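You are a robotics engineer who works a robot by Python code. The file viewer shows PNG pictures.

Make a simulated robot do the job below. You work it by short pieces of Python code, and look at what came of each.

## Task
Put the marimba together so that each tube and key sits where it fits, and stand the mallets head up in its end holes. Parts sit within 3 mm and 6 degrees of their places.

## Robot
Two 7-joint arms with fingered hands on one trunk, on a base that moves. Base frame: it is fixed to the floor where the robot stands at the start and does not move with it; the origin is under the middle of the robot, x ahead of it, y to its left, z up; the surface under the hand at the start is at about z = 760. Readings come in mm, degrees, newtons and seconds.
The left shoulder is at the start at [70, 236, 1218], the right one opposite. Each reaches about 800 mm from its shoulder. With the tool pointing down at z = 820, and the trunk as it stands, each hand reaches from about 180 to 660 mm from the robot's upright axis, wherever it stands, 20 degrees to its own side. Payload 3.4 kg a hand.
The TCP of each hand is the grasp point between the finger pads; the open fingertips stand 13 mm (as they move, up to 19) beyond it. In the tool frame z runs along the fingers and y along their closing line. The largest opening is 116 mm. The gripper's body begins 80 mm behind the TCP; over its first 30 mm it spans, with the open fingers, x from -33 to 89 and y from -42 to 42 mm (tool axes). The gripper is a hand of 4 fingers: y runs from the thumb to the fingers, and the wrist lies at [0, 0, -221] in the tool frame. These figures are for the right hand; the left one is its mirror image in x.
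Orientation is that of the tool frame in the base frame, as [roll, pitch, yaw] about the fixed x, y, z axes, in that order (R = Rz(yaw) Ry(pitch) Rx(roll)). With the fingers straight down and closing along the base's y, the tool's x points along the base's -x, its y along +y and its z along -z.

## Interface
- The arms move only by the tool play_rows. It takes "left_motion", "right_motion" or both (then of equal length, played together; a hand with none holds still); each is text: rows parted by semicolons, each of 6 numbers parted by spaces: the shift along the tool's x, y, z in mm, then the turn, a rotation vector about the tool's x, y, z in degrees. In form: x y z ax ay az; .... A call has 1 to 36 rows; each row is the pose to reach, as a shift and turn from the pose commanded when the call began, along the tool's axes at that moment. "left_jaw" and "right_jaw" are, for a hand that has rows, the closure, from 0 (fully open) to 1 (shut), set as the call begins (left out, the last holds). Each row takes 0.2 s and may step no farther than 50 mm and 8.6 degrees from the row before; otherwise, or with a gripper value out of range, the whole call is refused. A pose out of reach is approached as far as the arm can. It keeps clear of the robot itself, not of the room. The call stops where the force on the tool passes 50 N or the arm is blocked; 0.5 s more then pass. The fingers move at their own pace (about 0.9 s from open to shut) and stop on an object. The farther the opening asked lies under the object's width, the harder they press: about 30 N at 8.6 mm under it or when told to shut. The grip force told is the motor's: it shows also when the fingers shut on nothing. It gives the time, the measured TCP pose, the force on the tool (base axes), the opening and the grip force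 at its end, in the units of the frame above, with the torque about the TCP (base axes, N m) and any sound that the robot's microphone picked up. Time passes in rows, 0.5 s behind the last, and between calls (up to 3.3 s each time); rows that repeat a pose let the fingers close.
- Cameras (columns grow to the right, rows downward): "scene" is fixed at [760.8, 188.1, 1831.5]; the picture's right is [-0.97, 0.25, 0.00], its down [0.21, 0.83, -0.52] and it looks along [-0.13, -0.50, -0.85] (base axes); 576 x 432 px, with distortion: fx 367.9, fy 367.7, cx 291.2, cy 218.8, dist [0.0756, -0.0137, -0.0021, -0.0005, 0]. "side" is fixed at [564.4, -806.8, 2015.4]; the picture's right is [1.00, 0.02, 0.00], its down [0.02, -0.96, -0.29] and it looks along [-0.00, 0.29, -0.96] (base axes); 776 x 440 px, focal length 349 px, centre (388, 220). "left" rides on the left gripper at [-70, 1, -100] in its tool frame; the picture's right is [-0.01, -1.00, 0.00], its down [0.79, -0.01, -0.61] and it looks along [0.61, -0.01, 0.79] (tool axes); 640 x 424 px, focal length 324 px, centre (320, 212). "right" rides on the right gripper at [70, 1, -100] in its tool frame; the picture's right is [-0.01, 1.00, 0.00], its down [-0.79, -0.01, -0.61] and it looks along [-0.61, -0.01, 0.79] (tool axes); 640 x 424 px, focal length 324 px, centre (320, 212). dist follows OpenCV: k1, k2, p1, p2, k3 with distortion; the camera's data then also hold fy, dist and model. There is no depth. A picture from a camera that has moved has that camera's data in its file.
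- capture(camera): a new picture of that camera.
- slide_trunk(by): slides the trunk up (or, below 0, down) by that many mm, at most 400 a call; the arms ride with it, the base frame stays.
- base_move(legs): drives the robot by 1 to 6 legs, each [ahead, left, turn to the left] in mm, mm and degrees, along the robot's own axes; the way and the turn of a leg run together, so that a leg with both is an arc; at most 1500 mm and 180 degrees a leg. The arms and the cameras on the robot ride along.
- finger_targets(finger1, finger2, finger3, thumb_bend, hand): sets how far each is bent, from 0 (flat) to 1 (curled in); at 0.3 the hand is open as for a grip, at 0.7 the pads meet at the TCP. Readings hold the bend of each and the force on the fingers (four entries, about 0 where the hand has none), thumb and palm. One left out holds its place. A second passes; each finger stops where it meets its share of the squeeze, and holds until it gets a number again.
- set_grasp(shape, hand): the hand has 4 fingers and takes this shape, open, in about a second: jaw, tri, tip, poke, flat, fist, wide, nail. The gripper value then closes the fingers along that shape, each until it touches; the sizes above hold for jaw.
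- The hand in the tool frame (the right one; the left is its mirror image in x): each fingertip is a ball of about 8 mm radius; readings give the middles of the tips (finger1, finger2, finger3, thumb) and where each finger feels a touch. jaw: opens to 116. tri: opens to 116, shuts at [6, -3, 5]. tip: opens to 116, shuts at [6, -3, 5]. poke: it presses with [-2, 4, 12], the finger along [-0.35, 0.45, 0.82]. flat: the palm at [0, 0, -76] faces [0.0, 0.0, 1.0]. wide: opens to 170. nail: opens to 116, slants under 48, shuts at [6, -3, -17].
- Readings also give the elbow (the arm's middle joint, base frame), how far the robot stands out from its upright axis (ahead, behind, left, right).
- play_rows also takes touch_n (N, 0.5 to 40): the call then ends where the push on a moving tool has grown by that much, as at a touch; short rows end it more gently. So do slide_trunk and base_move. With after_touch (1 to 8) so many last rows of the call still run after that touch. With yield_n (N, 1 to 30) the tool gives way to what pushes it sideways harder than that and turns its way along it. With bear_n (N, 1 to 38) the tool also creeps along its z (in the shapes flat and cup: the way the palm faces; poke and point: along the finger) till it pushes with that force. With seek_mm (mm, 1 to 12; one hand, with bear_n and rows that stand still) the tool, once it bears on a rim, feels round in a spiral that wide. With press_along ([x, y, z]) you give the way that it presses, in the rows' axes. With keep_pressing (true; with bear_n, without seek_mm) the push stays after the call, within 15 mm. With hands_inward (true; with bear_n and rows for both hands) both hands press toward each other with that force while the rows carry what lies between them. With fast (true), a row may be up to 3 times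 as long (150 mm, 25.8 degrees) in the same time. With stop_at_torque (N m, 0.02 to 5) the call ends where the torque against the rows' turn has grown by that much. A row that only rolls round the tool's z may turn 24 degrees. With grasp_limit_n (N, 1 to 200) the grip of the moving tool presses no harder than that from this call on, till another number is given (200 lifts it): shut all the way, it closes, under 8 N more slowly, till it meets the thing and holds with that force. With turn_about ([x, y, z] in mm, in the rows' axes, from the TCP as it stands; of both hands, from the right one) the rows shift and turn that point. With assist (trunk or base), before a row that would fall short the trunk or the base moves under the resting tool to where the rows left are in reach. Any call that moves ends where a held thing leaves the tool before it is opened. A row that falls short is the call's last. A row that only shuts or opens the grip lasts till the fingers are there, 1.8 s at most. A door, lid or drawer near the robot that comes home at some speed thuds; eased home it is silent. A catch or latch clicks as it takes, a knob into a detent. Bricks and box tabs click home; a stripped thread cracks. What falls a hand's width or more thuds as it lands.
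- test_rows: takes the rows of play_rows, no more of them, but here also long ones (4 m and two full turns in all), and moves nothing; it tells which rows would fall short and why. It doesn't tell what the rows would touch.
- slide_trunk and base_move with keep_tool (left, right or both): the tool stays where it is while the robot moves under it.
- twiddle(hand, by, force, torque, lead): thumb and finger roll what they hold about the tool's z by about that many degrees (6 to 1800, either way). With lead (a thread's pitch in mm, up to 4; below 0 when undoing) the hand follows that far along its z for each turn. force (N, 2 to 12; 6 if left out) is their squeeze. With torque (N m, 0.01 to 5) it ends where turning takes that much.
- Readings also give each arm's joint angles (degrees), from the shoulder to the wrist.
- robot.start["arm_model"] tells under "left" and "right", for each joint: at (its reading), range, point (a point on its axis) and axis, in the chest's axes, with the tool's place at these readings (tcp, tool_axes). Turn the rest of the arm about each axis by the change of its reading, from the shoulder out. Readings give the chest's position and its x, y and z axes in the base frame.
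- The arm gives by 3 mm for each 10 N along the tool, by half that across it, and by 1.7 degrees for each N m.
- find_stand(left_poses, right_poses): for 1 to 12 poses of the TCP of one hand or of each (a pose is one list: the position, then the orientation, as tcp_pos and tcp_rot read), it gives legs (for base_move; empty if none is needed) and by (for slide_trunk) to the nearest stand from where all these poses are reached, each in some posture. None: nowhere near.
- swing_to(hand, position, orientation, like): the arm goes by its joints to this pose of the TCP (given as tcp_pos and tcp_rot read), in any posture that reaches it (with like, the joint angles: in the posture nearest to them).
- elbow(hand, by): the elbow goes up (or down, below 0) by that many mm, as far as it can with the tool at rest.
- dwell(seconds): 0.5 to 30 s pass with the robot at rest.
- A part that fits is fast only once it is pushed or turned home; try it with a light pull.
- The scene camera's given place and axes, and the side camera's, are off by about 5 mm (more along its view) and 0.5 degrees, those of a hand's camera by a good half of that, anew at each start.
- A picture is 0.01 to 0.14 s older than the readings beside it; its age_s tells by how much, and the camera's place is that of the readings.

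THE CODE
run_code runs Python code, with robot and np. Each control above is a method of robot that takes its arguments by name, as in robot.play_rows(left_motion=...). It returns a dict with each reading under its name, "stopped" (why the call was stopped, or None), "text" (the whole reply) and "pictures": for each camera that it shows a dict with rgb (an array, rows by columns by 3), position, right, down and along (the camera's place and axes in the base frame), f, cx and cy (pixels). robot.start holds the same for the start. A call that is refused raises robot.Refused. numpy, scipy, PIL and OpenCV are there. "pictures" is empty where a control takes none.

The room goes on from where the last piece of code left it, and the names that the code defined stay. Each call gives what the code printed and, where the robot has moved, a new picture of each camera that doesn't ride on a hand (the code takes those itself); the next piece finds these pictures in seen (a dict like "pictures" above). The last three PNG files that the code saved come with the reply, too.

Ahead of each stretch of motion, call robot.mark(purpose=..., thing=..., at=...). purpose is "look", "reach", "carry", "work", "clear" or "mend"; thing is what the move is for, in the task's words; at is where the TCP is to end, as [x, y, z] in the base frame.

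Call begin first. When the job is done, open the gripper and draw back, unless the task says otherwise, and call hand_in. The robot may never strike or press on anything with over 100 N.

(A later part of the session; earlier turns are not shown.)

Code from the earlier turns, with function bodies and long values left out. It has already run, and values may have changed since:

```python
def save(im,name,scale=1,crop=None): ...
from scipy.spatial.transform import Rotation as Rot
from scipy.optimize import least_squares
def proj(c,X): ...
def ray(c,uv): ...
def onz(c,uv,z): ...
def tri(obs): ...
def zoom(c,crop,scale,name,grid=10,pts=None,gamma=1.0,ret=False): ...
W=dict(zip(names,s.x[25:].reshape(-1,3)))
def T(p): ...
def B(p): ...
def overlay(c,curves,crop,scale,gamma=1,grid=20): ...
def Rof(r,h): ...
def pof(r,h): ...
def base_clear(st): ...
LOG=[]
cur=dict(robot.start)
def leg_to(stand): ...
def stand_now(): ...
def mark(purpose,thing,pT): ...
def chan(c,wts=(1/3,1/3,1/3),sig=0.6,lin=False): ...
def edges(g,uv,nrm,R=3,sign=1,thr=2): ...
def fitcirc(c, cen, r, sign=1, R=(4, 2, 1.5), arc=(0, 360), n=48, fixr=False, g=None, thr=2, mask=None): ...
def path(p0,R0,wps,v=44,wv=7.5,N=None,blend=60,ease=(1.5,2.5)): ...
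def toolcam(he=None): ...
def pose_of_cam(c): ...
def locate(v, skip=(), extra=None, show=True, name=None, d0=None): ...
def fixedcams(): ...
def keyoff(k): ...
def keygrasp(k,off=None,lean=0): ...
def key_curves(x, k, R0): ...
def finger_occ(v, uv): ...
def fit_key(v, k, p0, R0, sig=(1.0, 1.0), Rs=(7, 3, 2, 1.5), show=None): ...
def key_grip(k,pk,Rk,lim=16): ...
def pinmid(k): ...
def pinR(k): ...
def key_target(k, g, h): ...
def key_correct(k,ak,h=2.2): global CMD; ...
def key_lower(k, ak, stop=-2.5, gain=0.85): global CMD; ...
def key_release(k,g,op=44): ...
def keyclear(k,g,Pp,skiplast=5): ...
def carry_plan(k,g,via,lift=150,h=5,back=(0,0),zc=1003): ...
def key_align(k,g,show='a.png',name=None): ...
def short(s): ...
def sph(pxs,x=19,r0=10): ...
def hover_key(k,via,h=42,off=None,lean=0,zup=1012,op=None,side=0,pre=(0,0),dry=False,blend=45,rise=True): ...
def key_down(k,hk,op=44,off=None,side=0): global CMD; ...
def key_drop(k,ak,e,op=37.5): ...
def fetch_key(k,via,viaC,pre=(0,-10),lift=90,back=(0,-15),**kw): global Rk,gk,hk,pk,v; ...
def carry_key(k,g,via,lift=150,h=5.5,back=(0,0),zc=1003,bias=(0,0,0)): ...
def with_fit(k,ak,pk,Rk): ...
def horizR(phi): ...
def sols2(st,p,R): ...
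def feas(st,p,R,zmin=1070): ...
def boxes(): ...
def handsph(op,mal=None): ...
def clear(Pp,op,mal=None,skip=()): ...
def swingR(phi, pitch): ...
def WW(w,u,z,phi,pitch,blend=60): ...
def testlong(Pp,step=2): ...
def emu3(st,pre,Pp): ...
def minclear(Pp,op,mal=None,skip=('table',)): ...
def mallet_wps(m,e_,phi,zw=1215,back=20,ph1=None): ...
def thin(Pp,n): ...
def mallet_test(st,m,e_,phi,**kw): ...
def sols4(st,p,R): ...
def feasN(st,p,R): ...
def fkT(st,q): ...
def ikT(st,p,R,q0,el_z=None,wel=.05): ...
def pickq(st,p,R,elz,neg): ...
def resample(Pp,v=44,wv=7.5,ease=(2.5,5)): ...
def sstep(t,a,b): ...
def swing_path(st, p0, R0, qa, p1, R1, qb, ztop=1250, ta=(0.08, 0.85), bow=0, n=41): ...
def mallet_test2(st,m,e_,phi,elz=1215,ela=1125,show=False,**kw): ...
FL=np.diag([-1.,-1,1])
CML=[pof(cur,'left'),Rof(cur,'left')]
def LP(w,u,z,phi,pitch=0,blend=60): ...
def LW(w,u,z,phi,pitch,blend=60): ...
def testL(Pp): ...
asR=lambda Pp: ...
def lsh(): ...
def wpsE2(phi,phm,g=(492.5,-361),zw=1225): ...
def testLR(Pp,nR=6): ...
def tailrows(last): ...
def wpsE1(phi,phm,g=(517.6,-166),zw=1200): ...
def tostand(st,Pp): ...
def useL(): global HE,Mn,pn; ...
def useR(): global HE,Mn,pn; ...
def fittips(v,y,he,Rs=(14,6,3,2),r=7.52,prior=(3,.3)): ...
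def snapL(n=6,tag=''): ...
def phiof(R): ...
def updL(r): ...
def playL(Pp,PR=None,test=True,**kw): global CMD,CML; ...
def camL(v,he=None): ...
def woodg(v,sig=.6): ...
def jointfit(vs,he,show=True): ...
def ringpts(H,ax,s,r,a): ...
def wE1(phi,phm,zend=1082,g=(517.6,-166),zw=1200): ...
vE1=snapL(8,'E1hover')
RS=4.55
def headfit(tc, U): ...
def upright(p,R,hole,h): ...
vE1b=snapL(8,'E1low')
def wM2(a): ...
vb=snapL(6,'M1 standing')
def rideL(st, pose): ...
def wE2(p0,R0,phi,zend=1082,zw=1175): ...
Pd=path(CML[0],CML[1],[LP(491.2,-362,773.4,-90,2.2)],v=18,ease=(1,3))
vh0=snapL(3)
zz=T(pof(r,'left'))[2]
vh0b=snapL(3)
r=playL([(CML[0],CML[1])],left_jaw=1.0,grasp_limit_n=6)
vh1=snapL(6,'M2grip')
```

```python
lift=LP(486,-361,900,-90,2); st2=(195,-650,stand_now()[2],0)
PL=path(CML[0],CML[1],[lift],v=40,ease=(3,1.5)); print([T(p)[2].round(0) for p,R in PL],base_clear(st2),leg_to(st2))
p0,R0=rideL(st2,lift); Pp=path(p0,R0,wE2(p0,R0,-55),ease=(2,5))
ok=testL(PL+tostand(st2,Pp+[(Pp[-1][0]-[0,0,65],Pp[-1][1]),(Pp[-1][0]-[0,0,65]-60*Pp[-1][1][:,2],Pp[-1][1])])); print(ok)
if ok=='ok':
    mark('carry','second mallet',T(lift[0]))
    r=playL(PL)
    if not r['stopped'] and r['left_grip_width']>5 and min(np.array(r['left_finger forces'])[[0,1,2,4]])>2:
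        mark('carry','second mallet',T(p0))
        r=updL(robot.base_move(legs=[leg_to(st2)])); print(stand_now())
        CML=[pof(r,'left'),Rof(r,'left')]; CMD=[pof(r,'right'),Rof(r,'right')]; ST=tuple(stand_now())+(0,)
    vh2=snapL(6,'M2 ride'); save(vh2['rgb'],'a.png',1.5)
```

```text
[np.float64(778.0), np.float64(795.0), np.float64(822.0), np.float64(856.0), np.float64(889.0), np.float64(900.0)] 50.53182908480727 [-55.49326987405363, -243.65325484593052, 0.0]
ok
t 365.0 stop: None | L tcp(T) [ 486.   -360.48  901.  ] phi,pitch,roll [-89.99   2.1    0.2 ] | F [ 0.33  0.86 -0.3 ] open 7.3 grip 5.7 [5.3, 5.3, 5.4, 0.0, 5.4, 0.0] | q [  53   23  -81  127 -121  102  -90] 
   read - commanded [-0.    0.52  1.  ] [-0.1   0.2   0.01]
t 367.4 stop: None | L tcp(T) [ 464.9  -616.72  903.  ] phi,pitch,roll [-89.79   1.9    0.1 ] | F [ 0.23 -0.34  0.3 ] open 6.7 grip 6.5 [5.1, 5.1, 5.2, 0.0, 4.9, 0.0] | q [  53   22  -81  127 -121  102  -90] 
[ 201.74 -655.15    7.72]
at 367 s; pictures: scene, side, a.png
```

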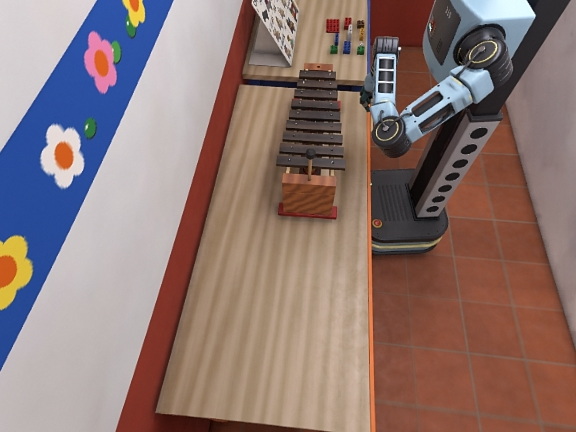

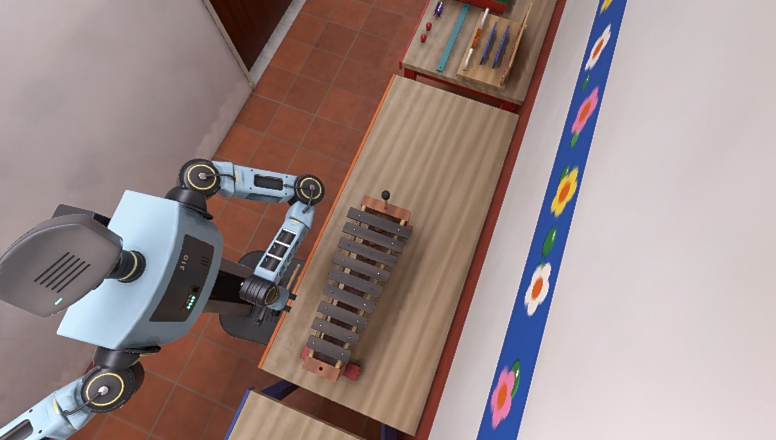

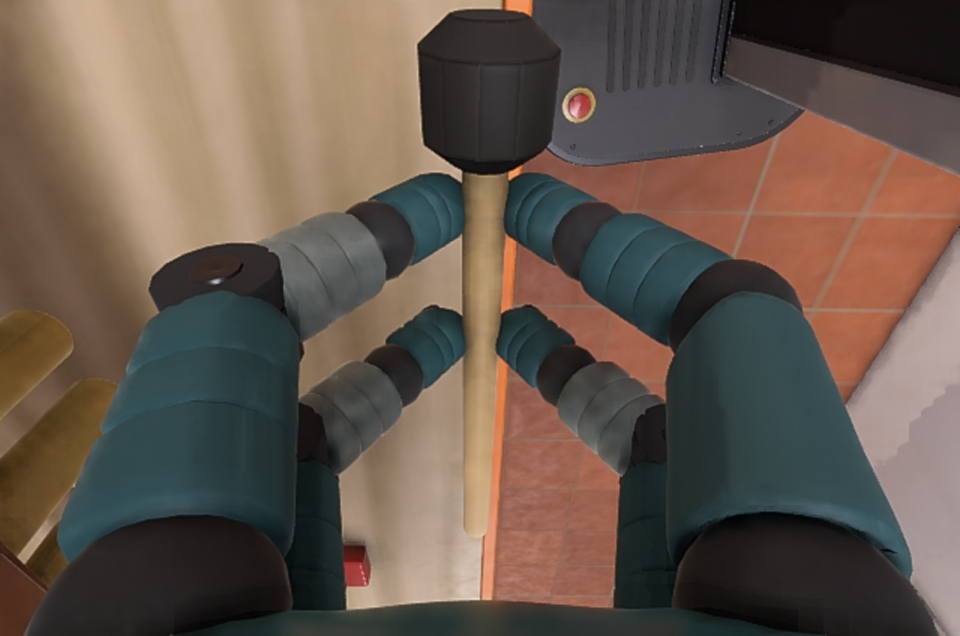

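```python
def tail2(l): return [(l[0]-[0,0,64],l[1]),(l[0]-[0,0,62]-50*l[1][:,2],l[1])]
for phi in (-40,-45,-50,-55,-60):
    Pp=path(CML[0],CML[1],wE2(CML[0],CML[1],phi,zend=1080),ease=(2,5)); print(phi,len(Pp),round(minclear(asR(Pp[:-3]),8,mal=43)),round(minclear(asR(tail2(Pp[-1])),8)),testL(Pp+tail2(Pp[-1])))
Pp=path(CML[0],CML[1],wE2(CML[0],CML[1],-52,zend=1080),ease=(2,5))
for (p,R),l in zip(Pp,clear(asR(Pp),8,mal=43).split('\n')): print(l.split('L')[0],l.split('  ')[-1],phiof(R).round(0),'foot',T(p+R@FL@[-115,0,4.]).round(0))
print(T(cur['left_elbow']),[T(L['left_elbow']) for L in LOG[-12:]])
```

```text
-40 18 32 12 left hand would fall short: row 13, 14, 15, 16, 17, 18, 19 (row 13: joint 5 at its end; short by 11.0 mm and 4.0 degrees
-45 18 32 12 ok
-50 18 31 12 ok
-55 17 30 8 ok
-60 17 28 2 ok
[ 467. -622.  908.] wrist [ 467. -608. 1128.]  68 finger-keyC [-89.   4.  -0.] foot [ 465. -508.  897.]
[ 473. -639.  922.] wrist [ 470. -606. 1140.]  63 finger-keyC [-88.   9.  -0.] foot [ 468. -526.  901.]
[ 481. -661.  941.] wrist [ 474. -603. 1154.]  61 finger-keyC [-86.  15.  -1.] foot [ 472. -551.  906.]
[ 489. -682.  960.] wrist [ 478. -600. 1165.]  59 finger-keyB [-83.  22.  -1.] foot [ 478. -578.  913.]
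[ 500. -702.  980.] wrist [ 483. -597. 1174.]  59 finger-keyB [-81.  29.  -0.] foot [ 485. -604.  921.]
[ 512. -718. 1000.] wrist [ 486. -593. 1180.]  63 finger-keyB [-79.  35.  -0.] foot [ 495. -628.  930.]
[ 524. -731. 1019.] wrist [ 488. -589. 1184.]  67 finger-keyI [-77.  42.  -1.] foot [ 506. -650.  939.]
[ 539. -743. 1039.] wrist [ 491. -585. 1186.]  65 stick-rails [-74.  48.  -1.] foot [ 520. -672.  951.]
[ 554. -754. 1060.] wrist [ 495. -583. 1187.]  53 stick-rails [-71.  55.  -1.] foot [ 536. -694.  963.]
[ 570. -761. 1076.] wrist [ 499. -580. 1182.]  40 stick-rails [-69.  61.  -0.] foot [ 552. -713.  973.]
[ 587. -765. 1091.] wrist [ 503. -578. 1174.]  30 stick-rails [-66.  68.  -0.] foot [ 571. -728.  983.]
[ 608. -763. 1103.] wrist [ 508. -576. 1165.]  32 stick-rails [-62.  74.  -1.] foot [ 596. -738.  991.]
[ 629. -758. 1110.] wrist [ 514. -573. 1151.]  38 stick-rails [-58.  80.  -1.] foot [ 621. -742.  997.]
[ 645. -752. 1114.] wrist [ 518. -573. 1134.]  42 stick-rails [-55.  85.  -0.] foot [ 642. -747. 1000.]
[ 653. -750. 1113.] wrist [ 517. -576. 1117.]  42 stick-rails [-52.  89.  -0.] foot [ 654. -751.  998.]
[ 662. -747. 1096.] wrist [ 526. -573. 1098.]  26 stick-small [-52.  90.  -0.] foot [ 664. -749.  981.]
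[ 662. -747. 1084.] wrist [ 526. -573. 1084.]  14 stick-small [-52.  90.  -0.] foot [ 665. -750.  969.]
[ 662. -747. 1080.] wrist [ 526. -573. 1080.]  10 stick-small [-52.  90.  -0.] foot [ 665. -750.  965.]
[ 441.25 -310.02 1061.6 ] [array([ 375.62,   77.67, 1131.8 ]), array([ 375.62,   77.67, 1131.8 ]), array([234.31,  -6.43, 989.6 ]), array([232.2 ,  -8.57, 985.6 ]), array([221.17, -30.26, 976.5 ]), array([185.08, -28.54, 986.1 ]), array([ 410.39,  -59.97, 1008.7 ]), array([ 404.41,  -61.37, 1003.8 ]), array([ 399.45,  -60.28, 1004.3 ]), array([ 403.33,  -61.01, 1000.5 ]), array([ 462.2 ,  -50.11, 1063.3 ]), array([ 441.25, -310.02, 1061.6 ])]
at 367 s; pictures: scene, side
```

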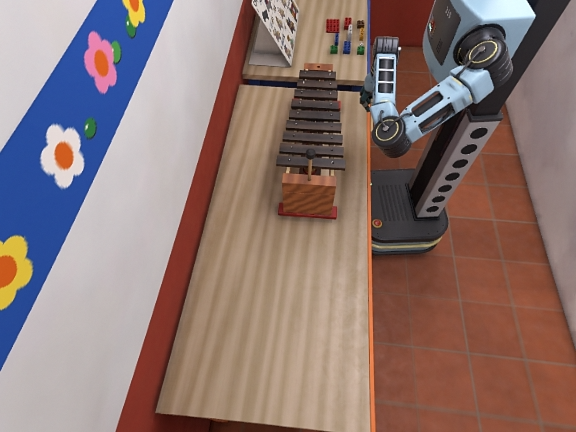

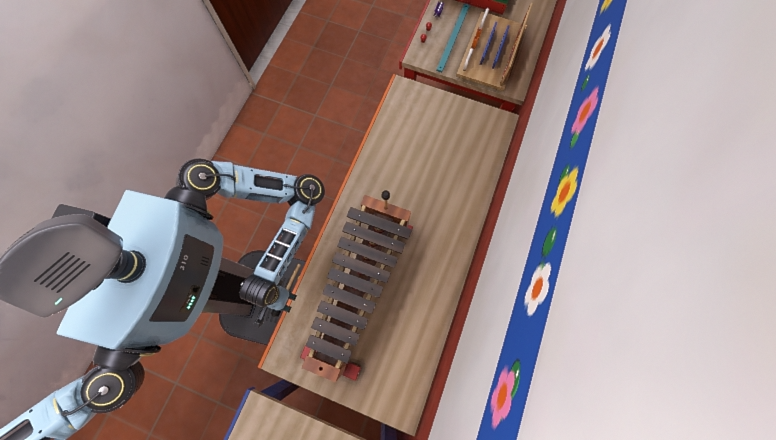

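```python
save(np.hstack([zoom(v,(270,0,385,125),5,None,gamma=.6,ret=True) for v in (vh1,vh2)]),'b.png')
save(np.hstack([zoom(v,(298,338,338,368),12,None,grid=5,ret=True) for v in (vh1,vh2)]),'c.png')
cc=camL(vh1); pp,RR=pose_of_cam(cc); X=onz(cc,(317.3,359.9),762+2*RS); print(T(X),RR.T@(X-[0,0,RS]-pp),T(pp))
print(headfit(toolcam(),[(275.2,29.0),(369.6,32.0),(278.8,94.8),(364.0,92.8)]))
```

```text
[ 492.1  -243.19  771.1 ] [-117.02   -0.89    4.48] [ 491.23 -359.96  775.38]
[array([51.81, -0.05,  0.01]), array([35.41, -0.15, -0.68])]
at 367 s; pictures: b.png, c.png
```

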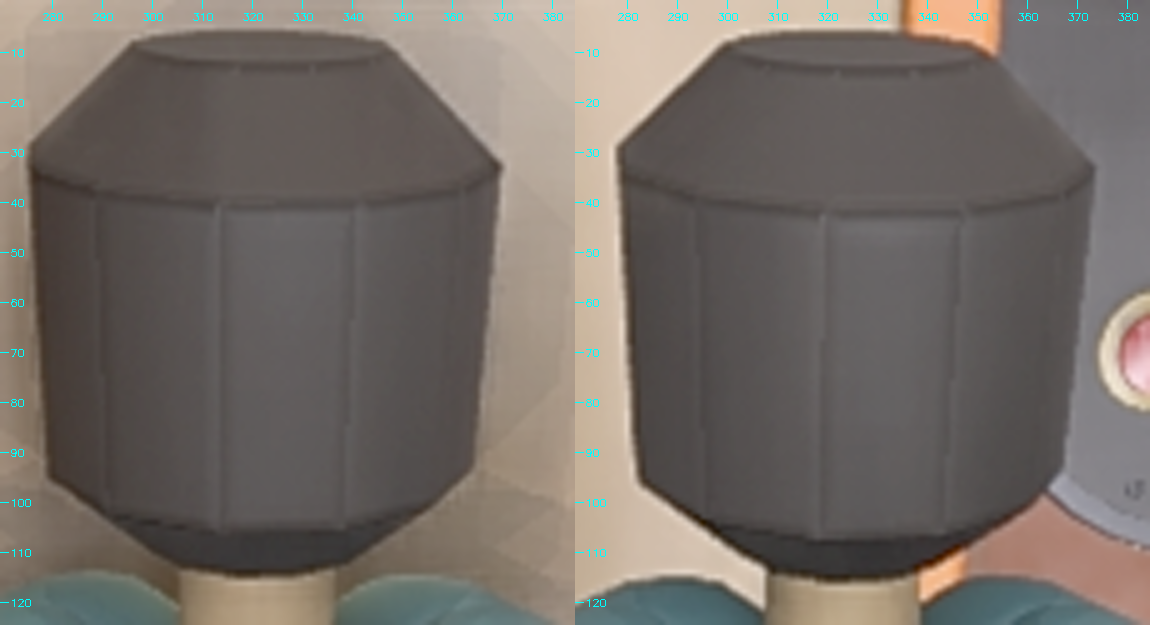

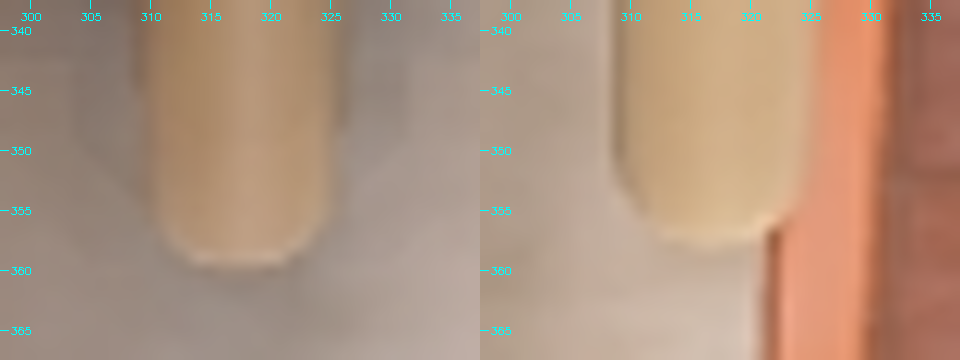

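```python
tc=toolcam()
def footat(uv,xf): d=ray(tc,uv); return tc['position']+d*(xf-tc['position'][0])/d[0]+[0,0,RS]
FT=footat((316.5,358.0),-115.4); a_,b_=headfit(tc,[(277.7,29.0),(373.2,33.0),(282.0,95.3),(366.8,93.5)]); HD=(a_+b_)/2+[0,0,1.1]; print(FT,HD)
wps=wE2(CML[0],CML[1],-49,zend=1080)
R_=wps[-1][1]@FL; ax=R_@(HD-FT); ax/=np.linalg.norm(ax); rv=np.cross(ax,[0,0,1.]); R2=Rot.from_rotvec(rv).as_matrix()@R_
pe=W['E2']+[0,0,15]-R2@FT; wps[-1]=(pe,R2@FL,0); wps[-2]=(pe+[0,0,42]-3*R2[:,2],R2@FL,30); print(T(pe),phiof(R2@FL))
Pp=path(CML[0],CML[1],wps,ease=(2.5,5)); ok=testL(Pp+tail2(Pp[-1])); print(len(Pp),ok,minclear(asR(Pp[:-3]),8,mal=45),minclear(asR(tail2(Pp[-1])),8))
if ok=='ok':
    mark('carry','second mallet',T(pe))
    r=playL(Pp); print(T(r['left_elbow']))
    vE2=snapL(8,'E2hover'); save(vE2['rgb'],'a.png',1.5); zoom(vE2,(290,335,345,385),14,'b.png',gamma=.8,grid=5); zoom(vE2,(270,0,385,125),5,'c.png',gamma=.6)
    p,R,c=locate(vE2,skip=('M1','M2','E1'),name='L_E2'); print('foot',T(p+R@FT-W['E2']),'hole in tool',R.T@(W['E2']-p),proj(c,W['E2']))
```

```text
[-115.4    -1.35    4.84] [43.5   0.74  0.31]
[ 664.25 -748.81 1077.85] [-48.99  88.37   0.75]
18 ok 32.79745557369778 12.27111977800972
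t 371.6 stop: None | L tcp(T) [ 663.99 -748.37 1076.4 ] phi,pitch,roll [-49.07  88.59   0.95] | F [ 0.88  0.21 -0.5 ] open 6.2 grip 6.3 [5.2, 5.4, 5.3, 0.1, 5.3, 0.0] | q [  14    8  -46  117 -157   32  -94] 
   read - commanded [-0.26  0.43 -1.45] [-0.29 -0.   -0.08]
[ 320.74 -385.18  954.  ]
   located [ 663.69 -748.69 1076.53] vs readings [-0.46  0.23 -0.23] [ 0.01  0.01 -0.  ] ['E2'] rms 0.03
foot [-0.7  -0.6  13.68] hole in tool [-129.06   -2.53    5.18] [314.58 361.98]
at 372 s; pictures: scene, side, a.png, b.png, c.png
```

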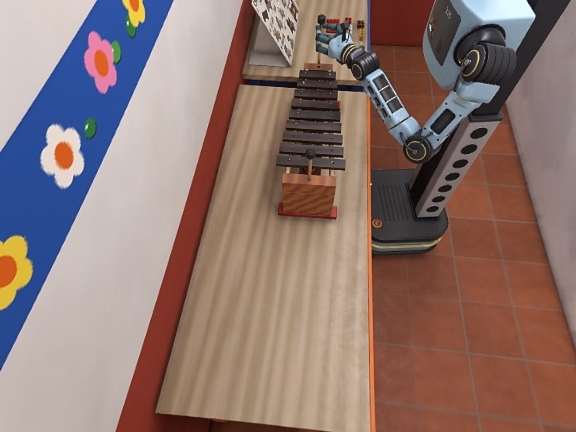

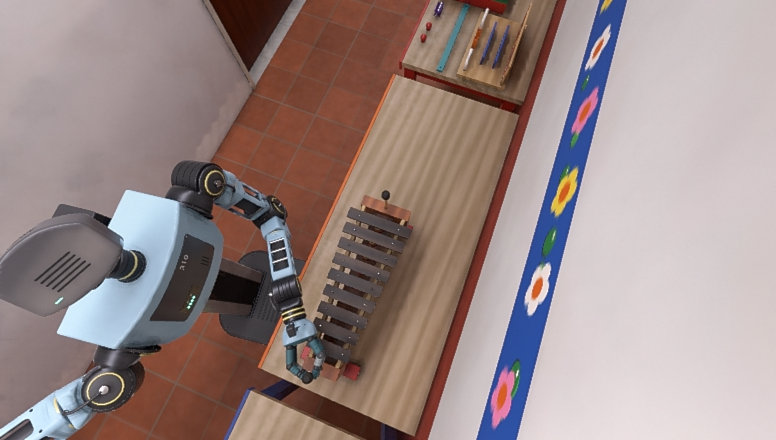

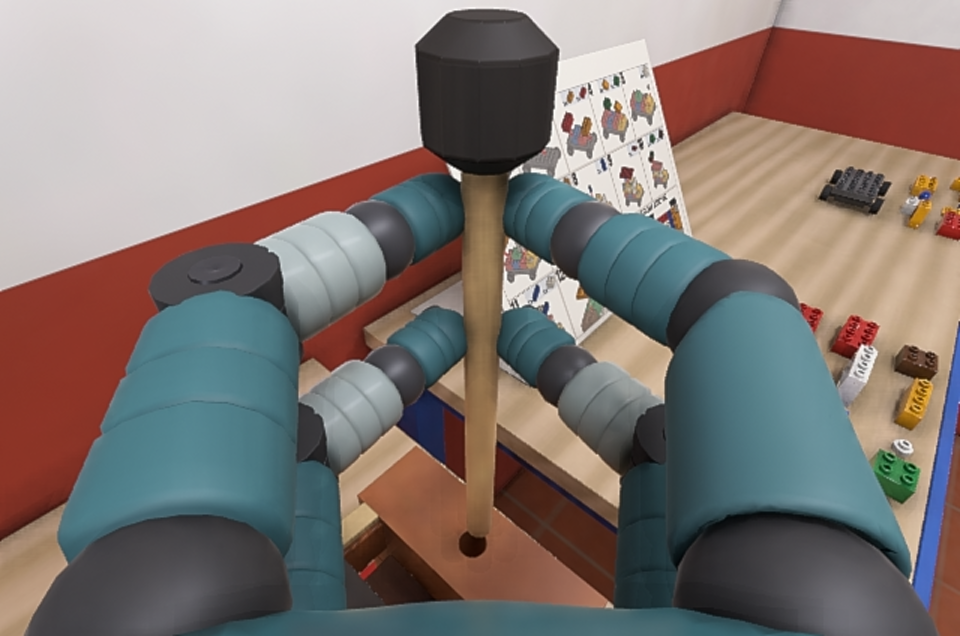

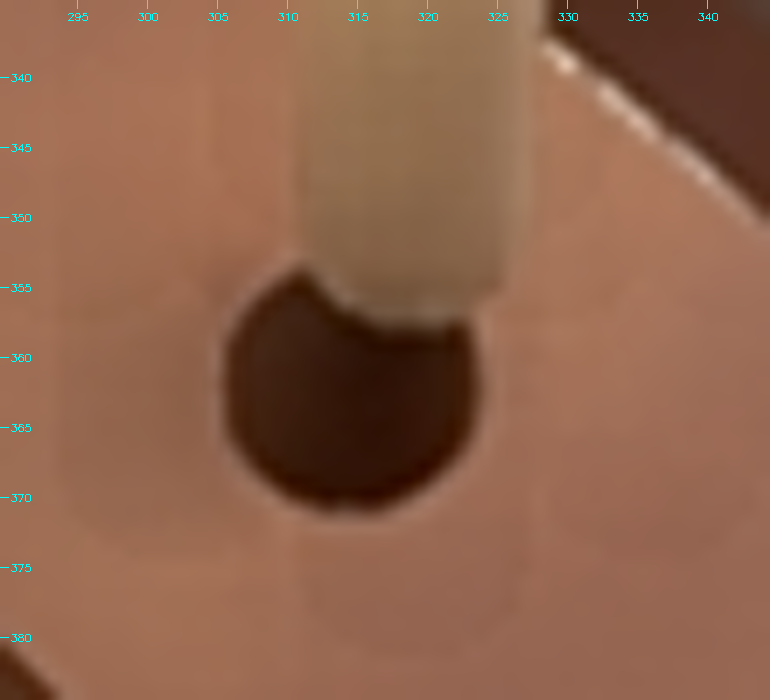

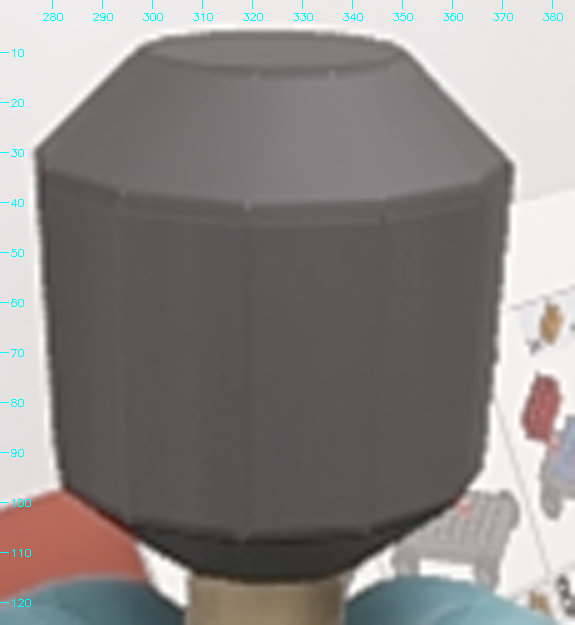

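```python
FT=footat((318.5,357.8),-115.6); a_,b_=headfit(tc,[(276.2,29.5),(372.2,33.0),(281.5,96.8),(366.0,93.8)]); HD=(a_+b_)/2+[0,0,1.1]; print(FT,HD)
hc=fitcirc(c,W['E2'],5.5,mask=lambda uv:(uv[:,1]>359.5)|(uv[:,0]<309)); print(T(hc['cen']),hc['r'],hc['rms'],hc['n'])
p1_,R1_,c1_=locate(vE1,skip=('M1','M2'),show=False); h1=fitcirc(c1_,W['E1'],5.5,mask=lambda uv:(uv[:,1]>362)|(uv[:,0]>319)); print(h1['r'],h1['n'])
p1b,R1b,c1b=locate(vE1b,skip=('M1','M2','E1'),show=False); h1=fitcirc(c1b,W['E1'],5.5,mask=lambda uv:(uv[:,1]>356)); print(h1['r'],h1['n'],T(h1['cen']))
k=5.568/hc['r']; X=c['position']+(hc['cen']-c['position'])*k; print('hole in tool by size',R.T@(X-p),'by readings',R.T@(hc['cen']-p))
blk=[B([w_,u_,947.4]) for w_,u_ in [(718,-732),(718,-768),(612,-768),(612,-732),(718,-732)]]
cv=[np.linspace(blk[i],blk[i+1],25) for i in range(4)]
save(overlay(c,cv,(220,280,430,415),5),'a.png')
```

```text
[-115.6    -0.19    5.07] [43.35  0.48  0.12]
[ 665.17 -750.1   947.35] 5.6584618761076735 0.041329871233663065 33
5.5702785532216765 37
5.630247489848806 23 [ 665.35 -234.56  947.46]
hole in tool by size [-125.95   -2.53    3.56] by readings [-129.06   -2.55    5.21]
at 372 s; pictures: a.png
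```

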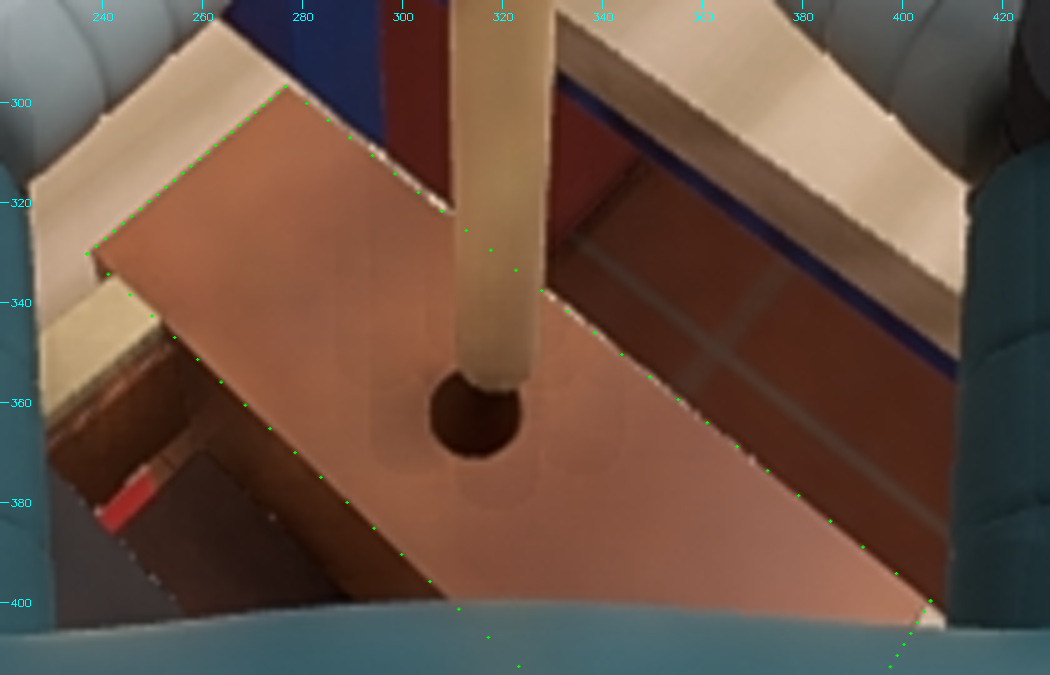

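```python
hole=p+R@np.array([-127.2,-2.54,4.22])
tg,ang=upright(p,R,hole,2.5); print(T(tg[0]),phiof(tg[1]),ang,T(tg[0]-CML[0]))
Pp=path(CML[0],CML[1],[(tg[0]+[0,0,4],tg[1],3),(tg[0],tg[1],0)],v=6,wv=1.5,ease=(1,2)); print(len(Pp))
mark('carry','second mallet',T(tg[0]))
r=playL(Pp)
vE2b=snapL(8,'E2low'); zoom(vE2b,(290,335,345,385),14,'a.png',gamma=.8,grid=5)
p,R,c=locate(vE2b,skip=('M1','M2','E1'),name='L_E2b')
hc=fitcirc(c,W['E2'],5.5,mask=lambda uv:(uv[:,1]>356)); print(T(hc['cen']),hc['r'],hc['rms'],hc['n'],hc['uv'],R.T@(hc['cen']-p))
```

```text
[ 664.39 -748.18 1068.76] [-48.99  87.99  -0.05] 0.8850088375350142 [ 0.14  0.62 -9.09]
4
t 372.7 stop: None | L tcp(T) [ 663.67 -748.38 1068.4 ] phi,pitch,roll [-49.08  88.1   -0.02] | F [-0.09 -0.03  0.2 ] open 6.2 grip 5.0 [5.3, 5.0, 5.1, 0.1, 5.3, 0.0] | q [  14    9  -47  117 -157   30  -94] 
   read - commanded [-0.72 -0.2  -0.36] [-0.1  -0.05 -0.1 ]
   located [ 663.13 -747.59 1066.71] vs readings [-0.2   0.65 -0.3 ] [0.01 0.   0.  ] ['E2'] rms 0.04
[ 664.98 -749.93  947.35] 5.661611082886015 0.022101897162711766 15 [318.74 350.99] [-119.2    -0.02    6.74]
at 373 s; pictures: scene, side, a.png
```

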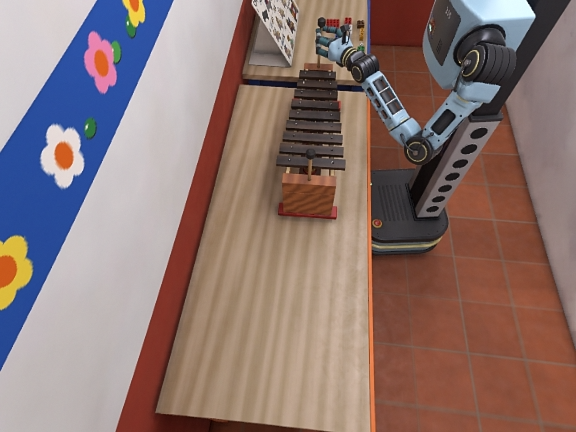

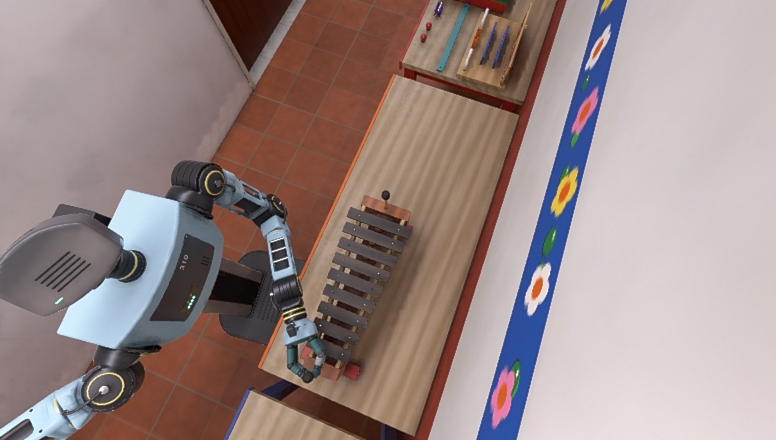

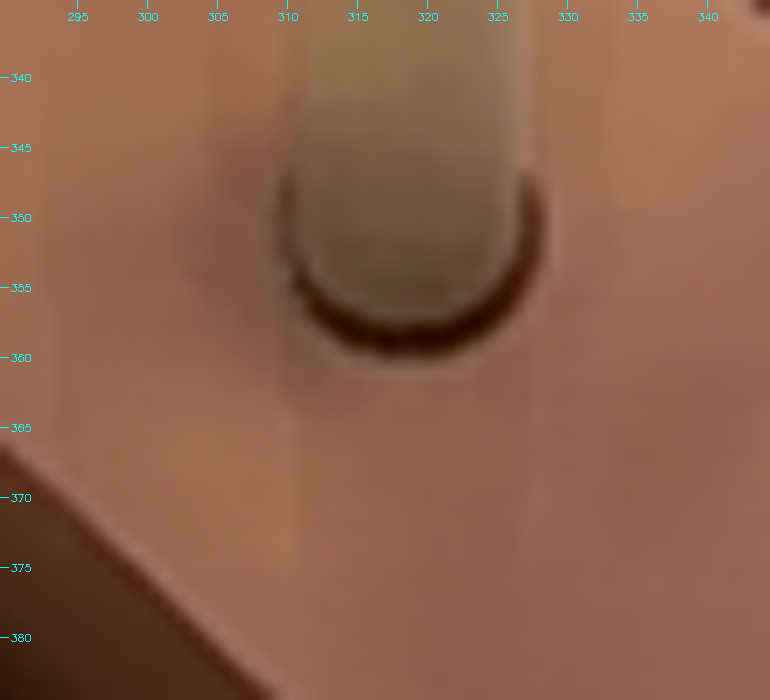

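```python
Rf=CML[1]@FL; d=Rf@[0,0.2,0.6]; d[2]=0
Pp=[(CML[0]+d+[0,0,-z],CML[1]) for z in [1,3,6,10,15,20,25,30,35,39,42,44,46,48,50,52]]
mark('carry','second mallet',T(Pp[-1][0])+[0,0,6])
r=playL(Pp,touch_n=2.0)
print(r['left_fingertips'],r['left_moment'])
vE2c=snapL(6,'E2in'); save(vE2c['rgb'],'a.png',1.5); zoom(vE2c,(270,0,385,125),5,'b.png',gamma=.6)
print(T(vE2b['tp']),T(vE2c['tp']))
```

```text
t 376.4 stop: stopped in row 16 (left hand): the force on the tool changed by as much as was asked; the commanded pose now lies on the row's line, as far along as the tool got | L tcp(T) [ 665.01 -748.86 1020.  ] phi,pitch,roll [-49.08  88.1    0.02] | F [ 0.22 -0.03 -1.1 ] open 6.6 grip 6.1 [5.5, 5.0, 5.8, 0.0, 5.2, 0.1] | q [   9    9  -46  111 -150   23 -105] 
   (wanted [ 664.63 -748.77 1016.76] )
    ["stopped in row 16 (left hand): the force on the tool changed by as much as was asked; the commanded pose now lies on the row's line, as far along as the tool got"]
[[-19.3, 10.6, 4.0], [19.0, 10.6, 3.9], [19.4, -11.7, 3.9], [-18.9, -12.1, 5.1]] [-0.05, -0.02, 0.04]
[ 663.67 -748.38 1068.4 ] [ 665.01 -748.86 1020.  ]
at 376 s; pictures: scene, side, a.png, b.png
```

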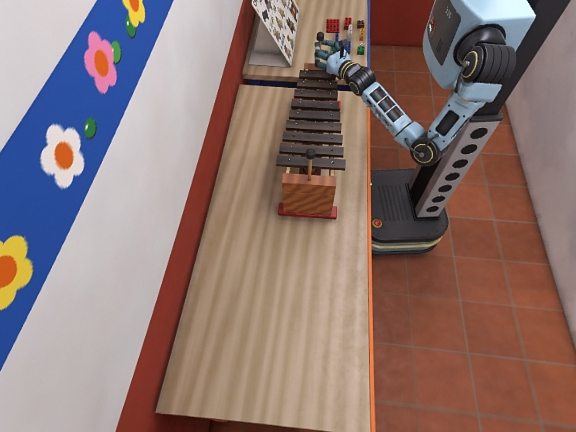

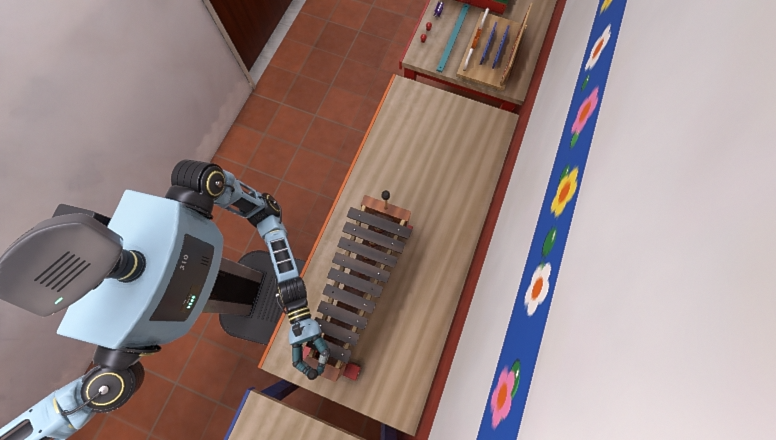

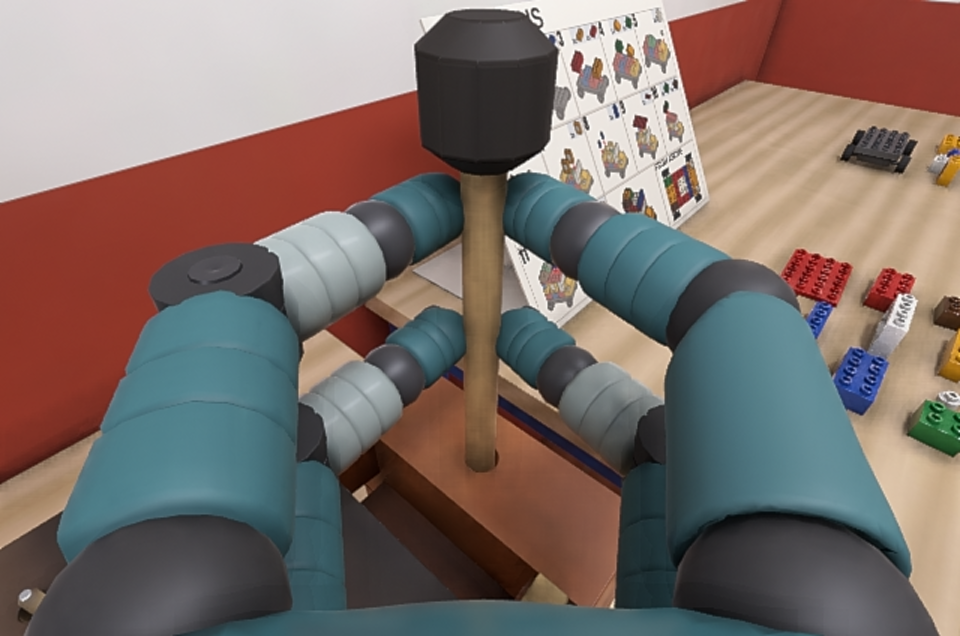

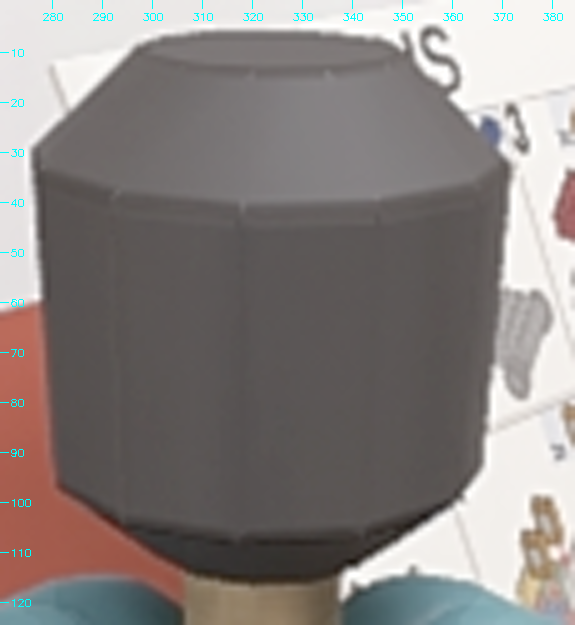

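```python
zb=CML[1][:,2].copy(); zb[2]=0; zb/=np.linalg.norm(zb)
wps=[(CML[0]-zb*45+[0,0,4],CML[1],20),(CML[0]-zb*125+[0,0,55],CML[1],0)]
Pp=[(CML[0],CML[1])]*2+path(CML[0],CML[1],wps,v=32,ease=(2.5,2.5)); print(len(Pp),minclear(asR(Pp),116),testL(Pp),T(Pp[-1][0]))
print(clear(asR(Pp),116))
mark('clear','second mallet',T(Pp[-1][0]))
r=playL(Pp,[(CMD[0],CMD[1])]*len(Pp),left_jaw=0.0,right_jaw=0.0)
vF=snapL(6,'final'); save(vF['rgb'],'a.png',1.5)
fc=fixedcams(); zoom(fc['scene'],(255,20,385,230),5,'b.png',grid=0); zoom(fc['side'],(280,175,430,400),4,'c.png',grid=0)
```

```text
9 19.113729468573496 ok [ 583.14 -654.4  1075.  ]
[ 665. -749. 1020.] wrist [ 520. -582. 1027.] L 415  19 palm-keyB
[ 665. -749. 1020.] wrist [ 520. -582. 1027.] L 415  19 palm-keyB
[ 661. -744. 1021.] wrist [ 516. -577. 1028.] L 416  19 palm-keyB
[ 649. -731. 1022.] wrist [ 505. -564. 1029.] L 419  21 palm-keyB
[ 630. -709. 1030.] wrist [ 485. -542. 1037.] L 424  31 palm-keyB
[ 613. -689. 1046.] wrist [ 469. -522. 1053.] L 427  49 finger-keyB
[ 597. -670. 1062.] wrist [ 452. -503. 1069.] L 431  65 finger-keyC
[ 586. -658. 1072.] wrist [ 442. -491. 1079.] L 434  76 finger-keyC
[ 583. -654. 1075.] wrist [ 438. -487. 1082.] L 436  80 finger-keyC
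t 380.7 stop: None | L tcp(T) [ 582.96 -654.19 1076.3 ] phi,pitch,roll [-49.18  88.1   -0.01] | F [-0.12 -0.26 -1.4 ] open 115.1 grip 0.2 [0.1, 0.1, 0.0, 0.1, 0.0, 0.0] | q [  -5   29  -35  141 -147   30 -100] 
   read - commanded [-0.18  0.21  1.3 ] [ 0.02 -0.02 -0.1 ]
   right [  486.51 -1073.93  1082.2 ] [-0.32 -0.01  0.4 ]
at 381 s; pictures: scene, side, a.png, b.png, c.png
```

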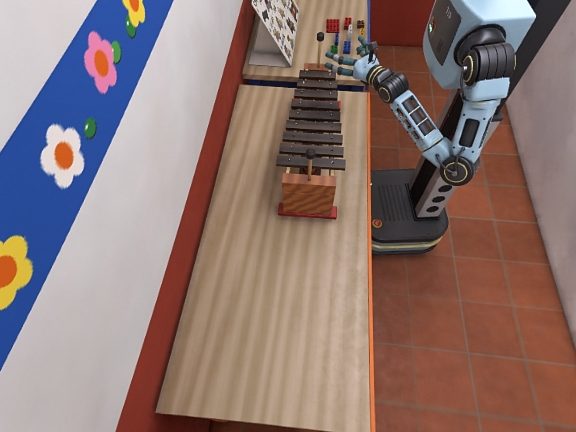

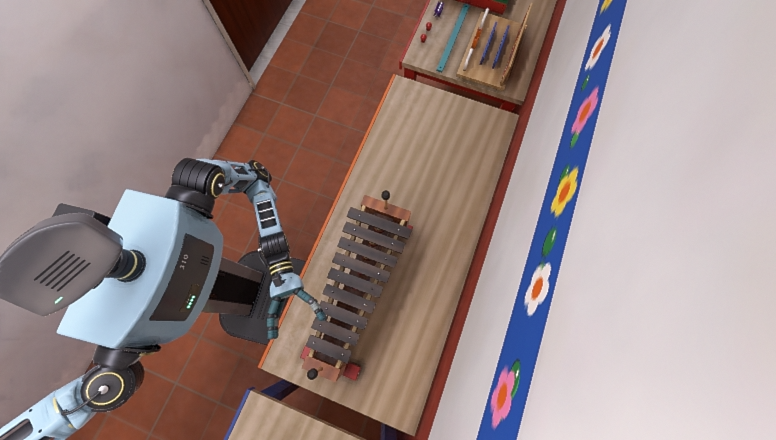

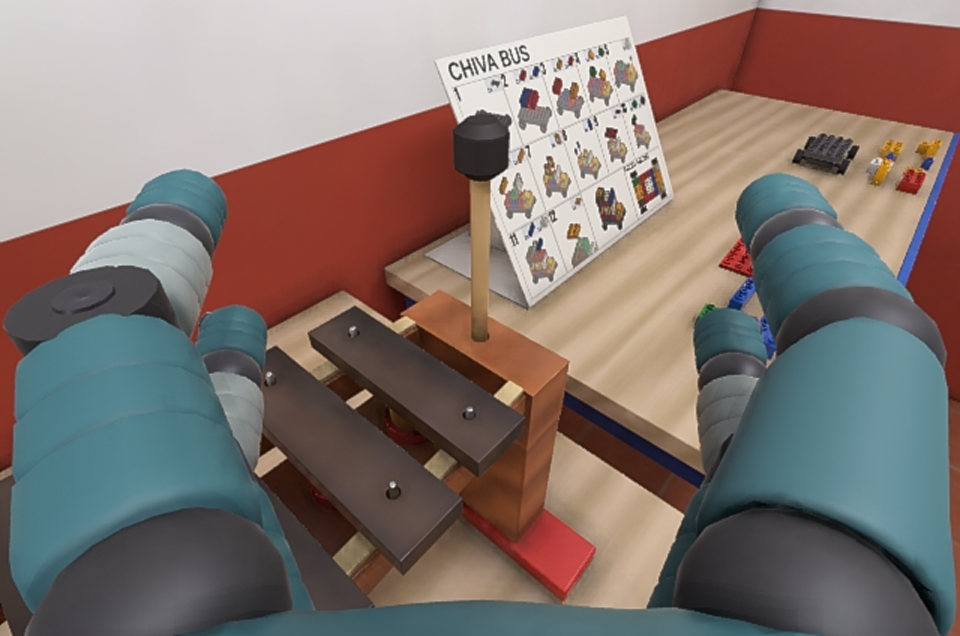

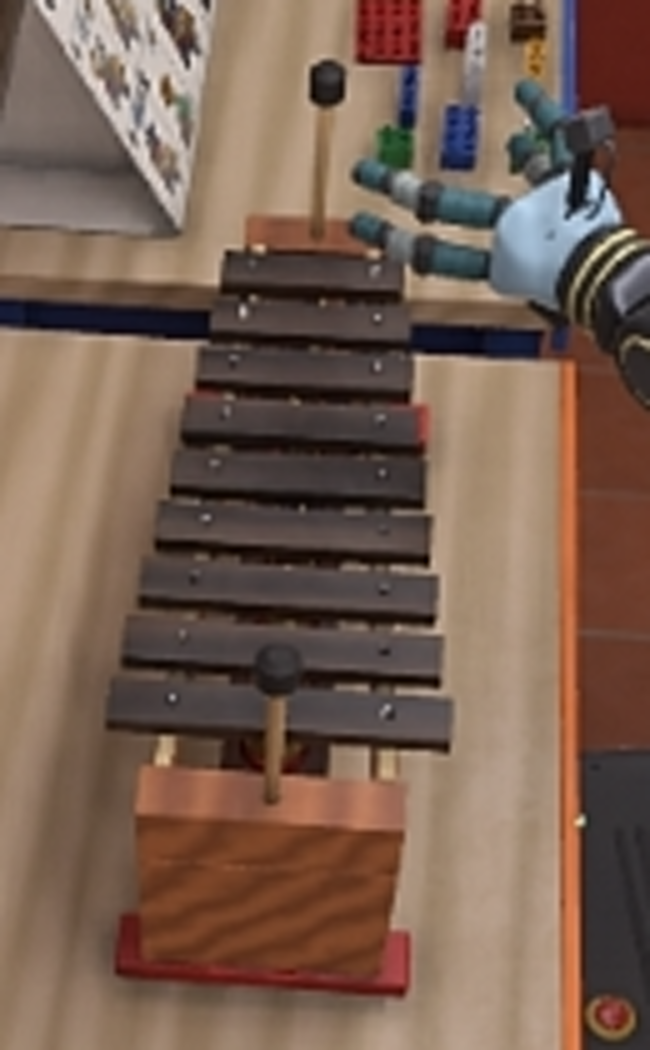

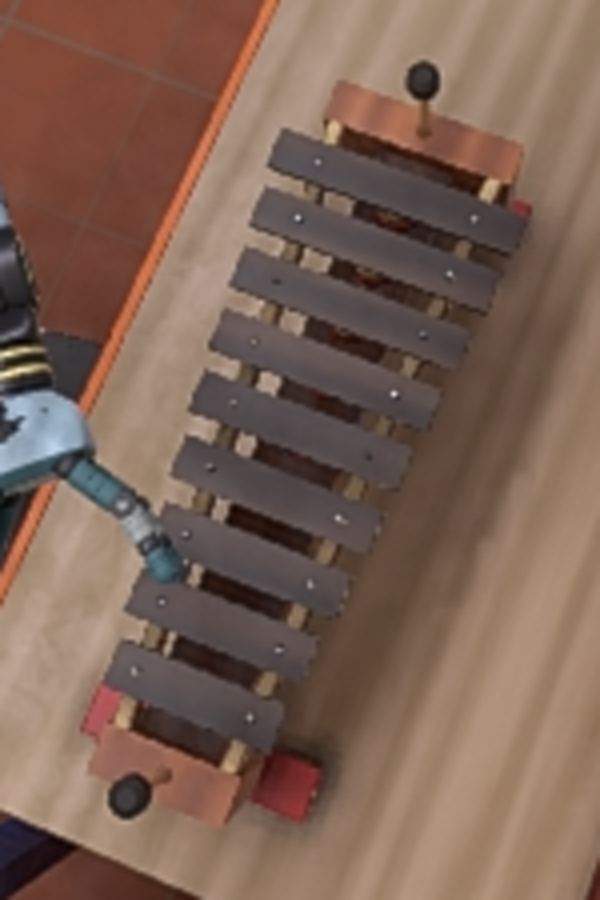

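```python
def headblob(c,X,rad):
    uv=proj(c,X); g=chan(c,(1,0,0),.5); x=np.r_[uv,rad]
    for R_ in (2.5,1.5,1.2):
        a=np.radians(np.arange(0,360,10)); nr=np.c_[np.cos(a),np.sin(a)]; e,ok,b=edges(g,x[:2]+x[2]*nr,nr,R_,1,2)
        x=least_squares(lambda x:np.linalg.norm(e[ok]-x[:2],axis=1)-x[2],x,loss='cauchy',f_scale=.3).x
    return x,ok.sum()
for k in ('E1','E2'):
    X=W[k]+[0,0,114]; o=[]
    for cn,rad in (('scene',4.6),('side',4.7)):
        x,n=headblob(fc[cn],X,rad if not (k=='E2' and cn=='scene') else 3.7); o.append((fc[cn],x[:2])); print(k,cn,x,n,proj(fc[cn],X))
    H,res=tri(o); d=T(H-W[k]); print(k,'head over hole',d,'lean %.1f'%np.degrees(np.hypot(*d[:2])/(d[2]+22)),res)
p,R,c=locate(vF,skip=('M1','M2','E1','E2'),name='L_F')
save(overlay(c,[W['E2']+np.outer(np.linspace(0,128,17),[0,0,1])],(270,60,370,240),5),'a.png')
p_,R_,c_=locate(vb,skip=('M1','M2','E1','E2'),show=False)
save(overlay(c_,[W['E1']+np.outer(np.linspace(0,128,17),[0,0,1])],(270,0,380,260),3.5),'b.png')
print('head by hand camera',T(p_+R_@(np.mean(headfit(tc,[(293.3,11.5),(358.5,16.0),(294.0,60.0),(355.0,61.0)]),0)+[0,0,1.1])-W['E1']))
```

```text
E1 scene [310.29 153.44   5.4 ] 35 [310.37 153.75]
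E1 side [385.3  194.8    4.52] 36 [384.71 194.77]
E1 head over hole [  1.03   0.07 115.12] lean 0.4 [array([-0.28,  0.03]), array([-0.25, -0.07])]
E2 scene [320.01  36.25   4.46] 36 [319.94  36.35]
E2 side [312.01 373.72   5.5 ] 36 [311.93 373.52]
E2 head over hole [  0.1   -0.39 114.02] lean 0.2 [array([-0.09,  0.02]), array([-0.11, -0.03])]
   located [ 582.14 -653.51 1074.62] vs readings [-0.57  0.72 -0.23] [-0.01  0.06  0.1 ] ['PN8', 'PF8', 'PN9', 'PF9'] rms 0.10
head by hand camera [ -0.69   0.53 115.67]
at 381 s; pictures: a.png, b.png
```

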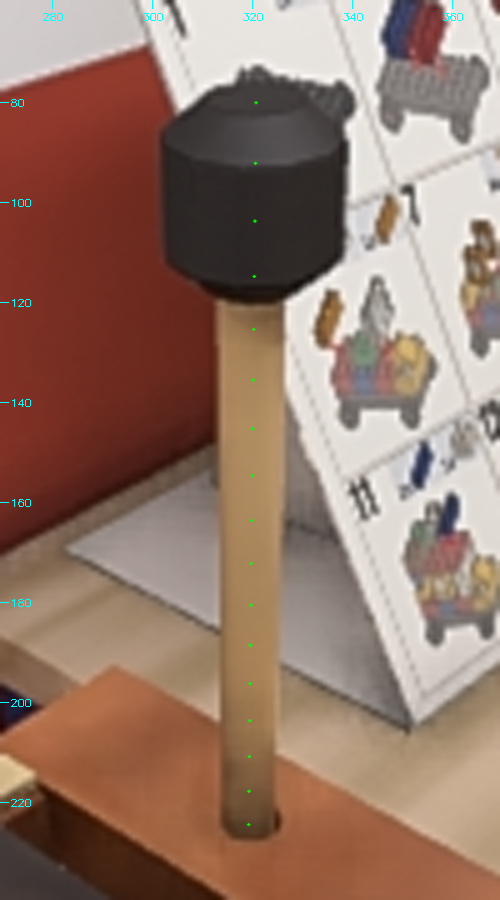

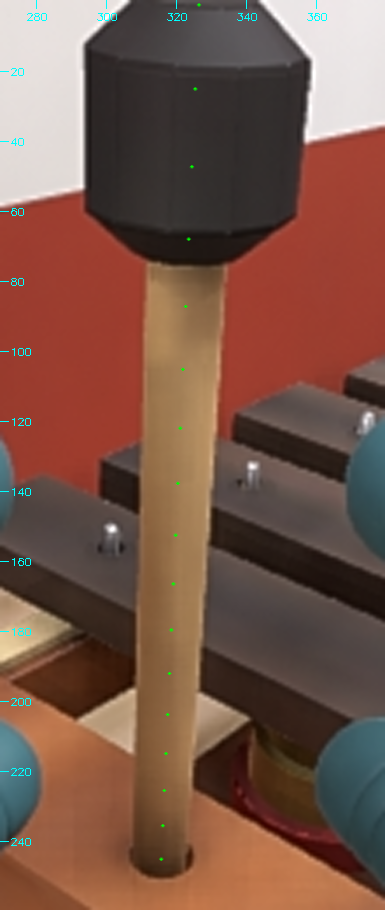

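Request:
hand_in()

```text
Handed in.
```

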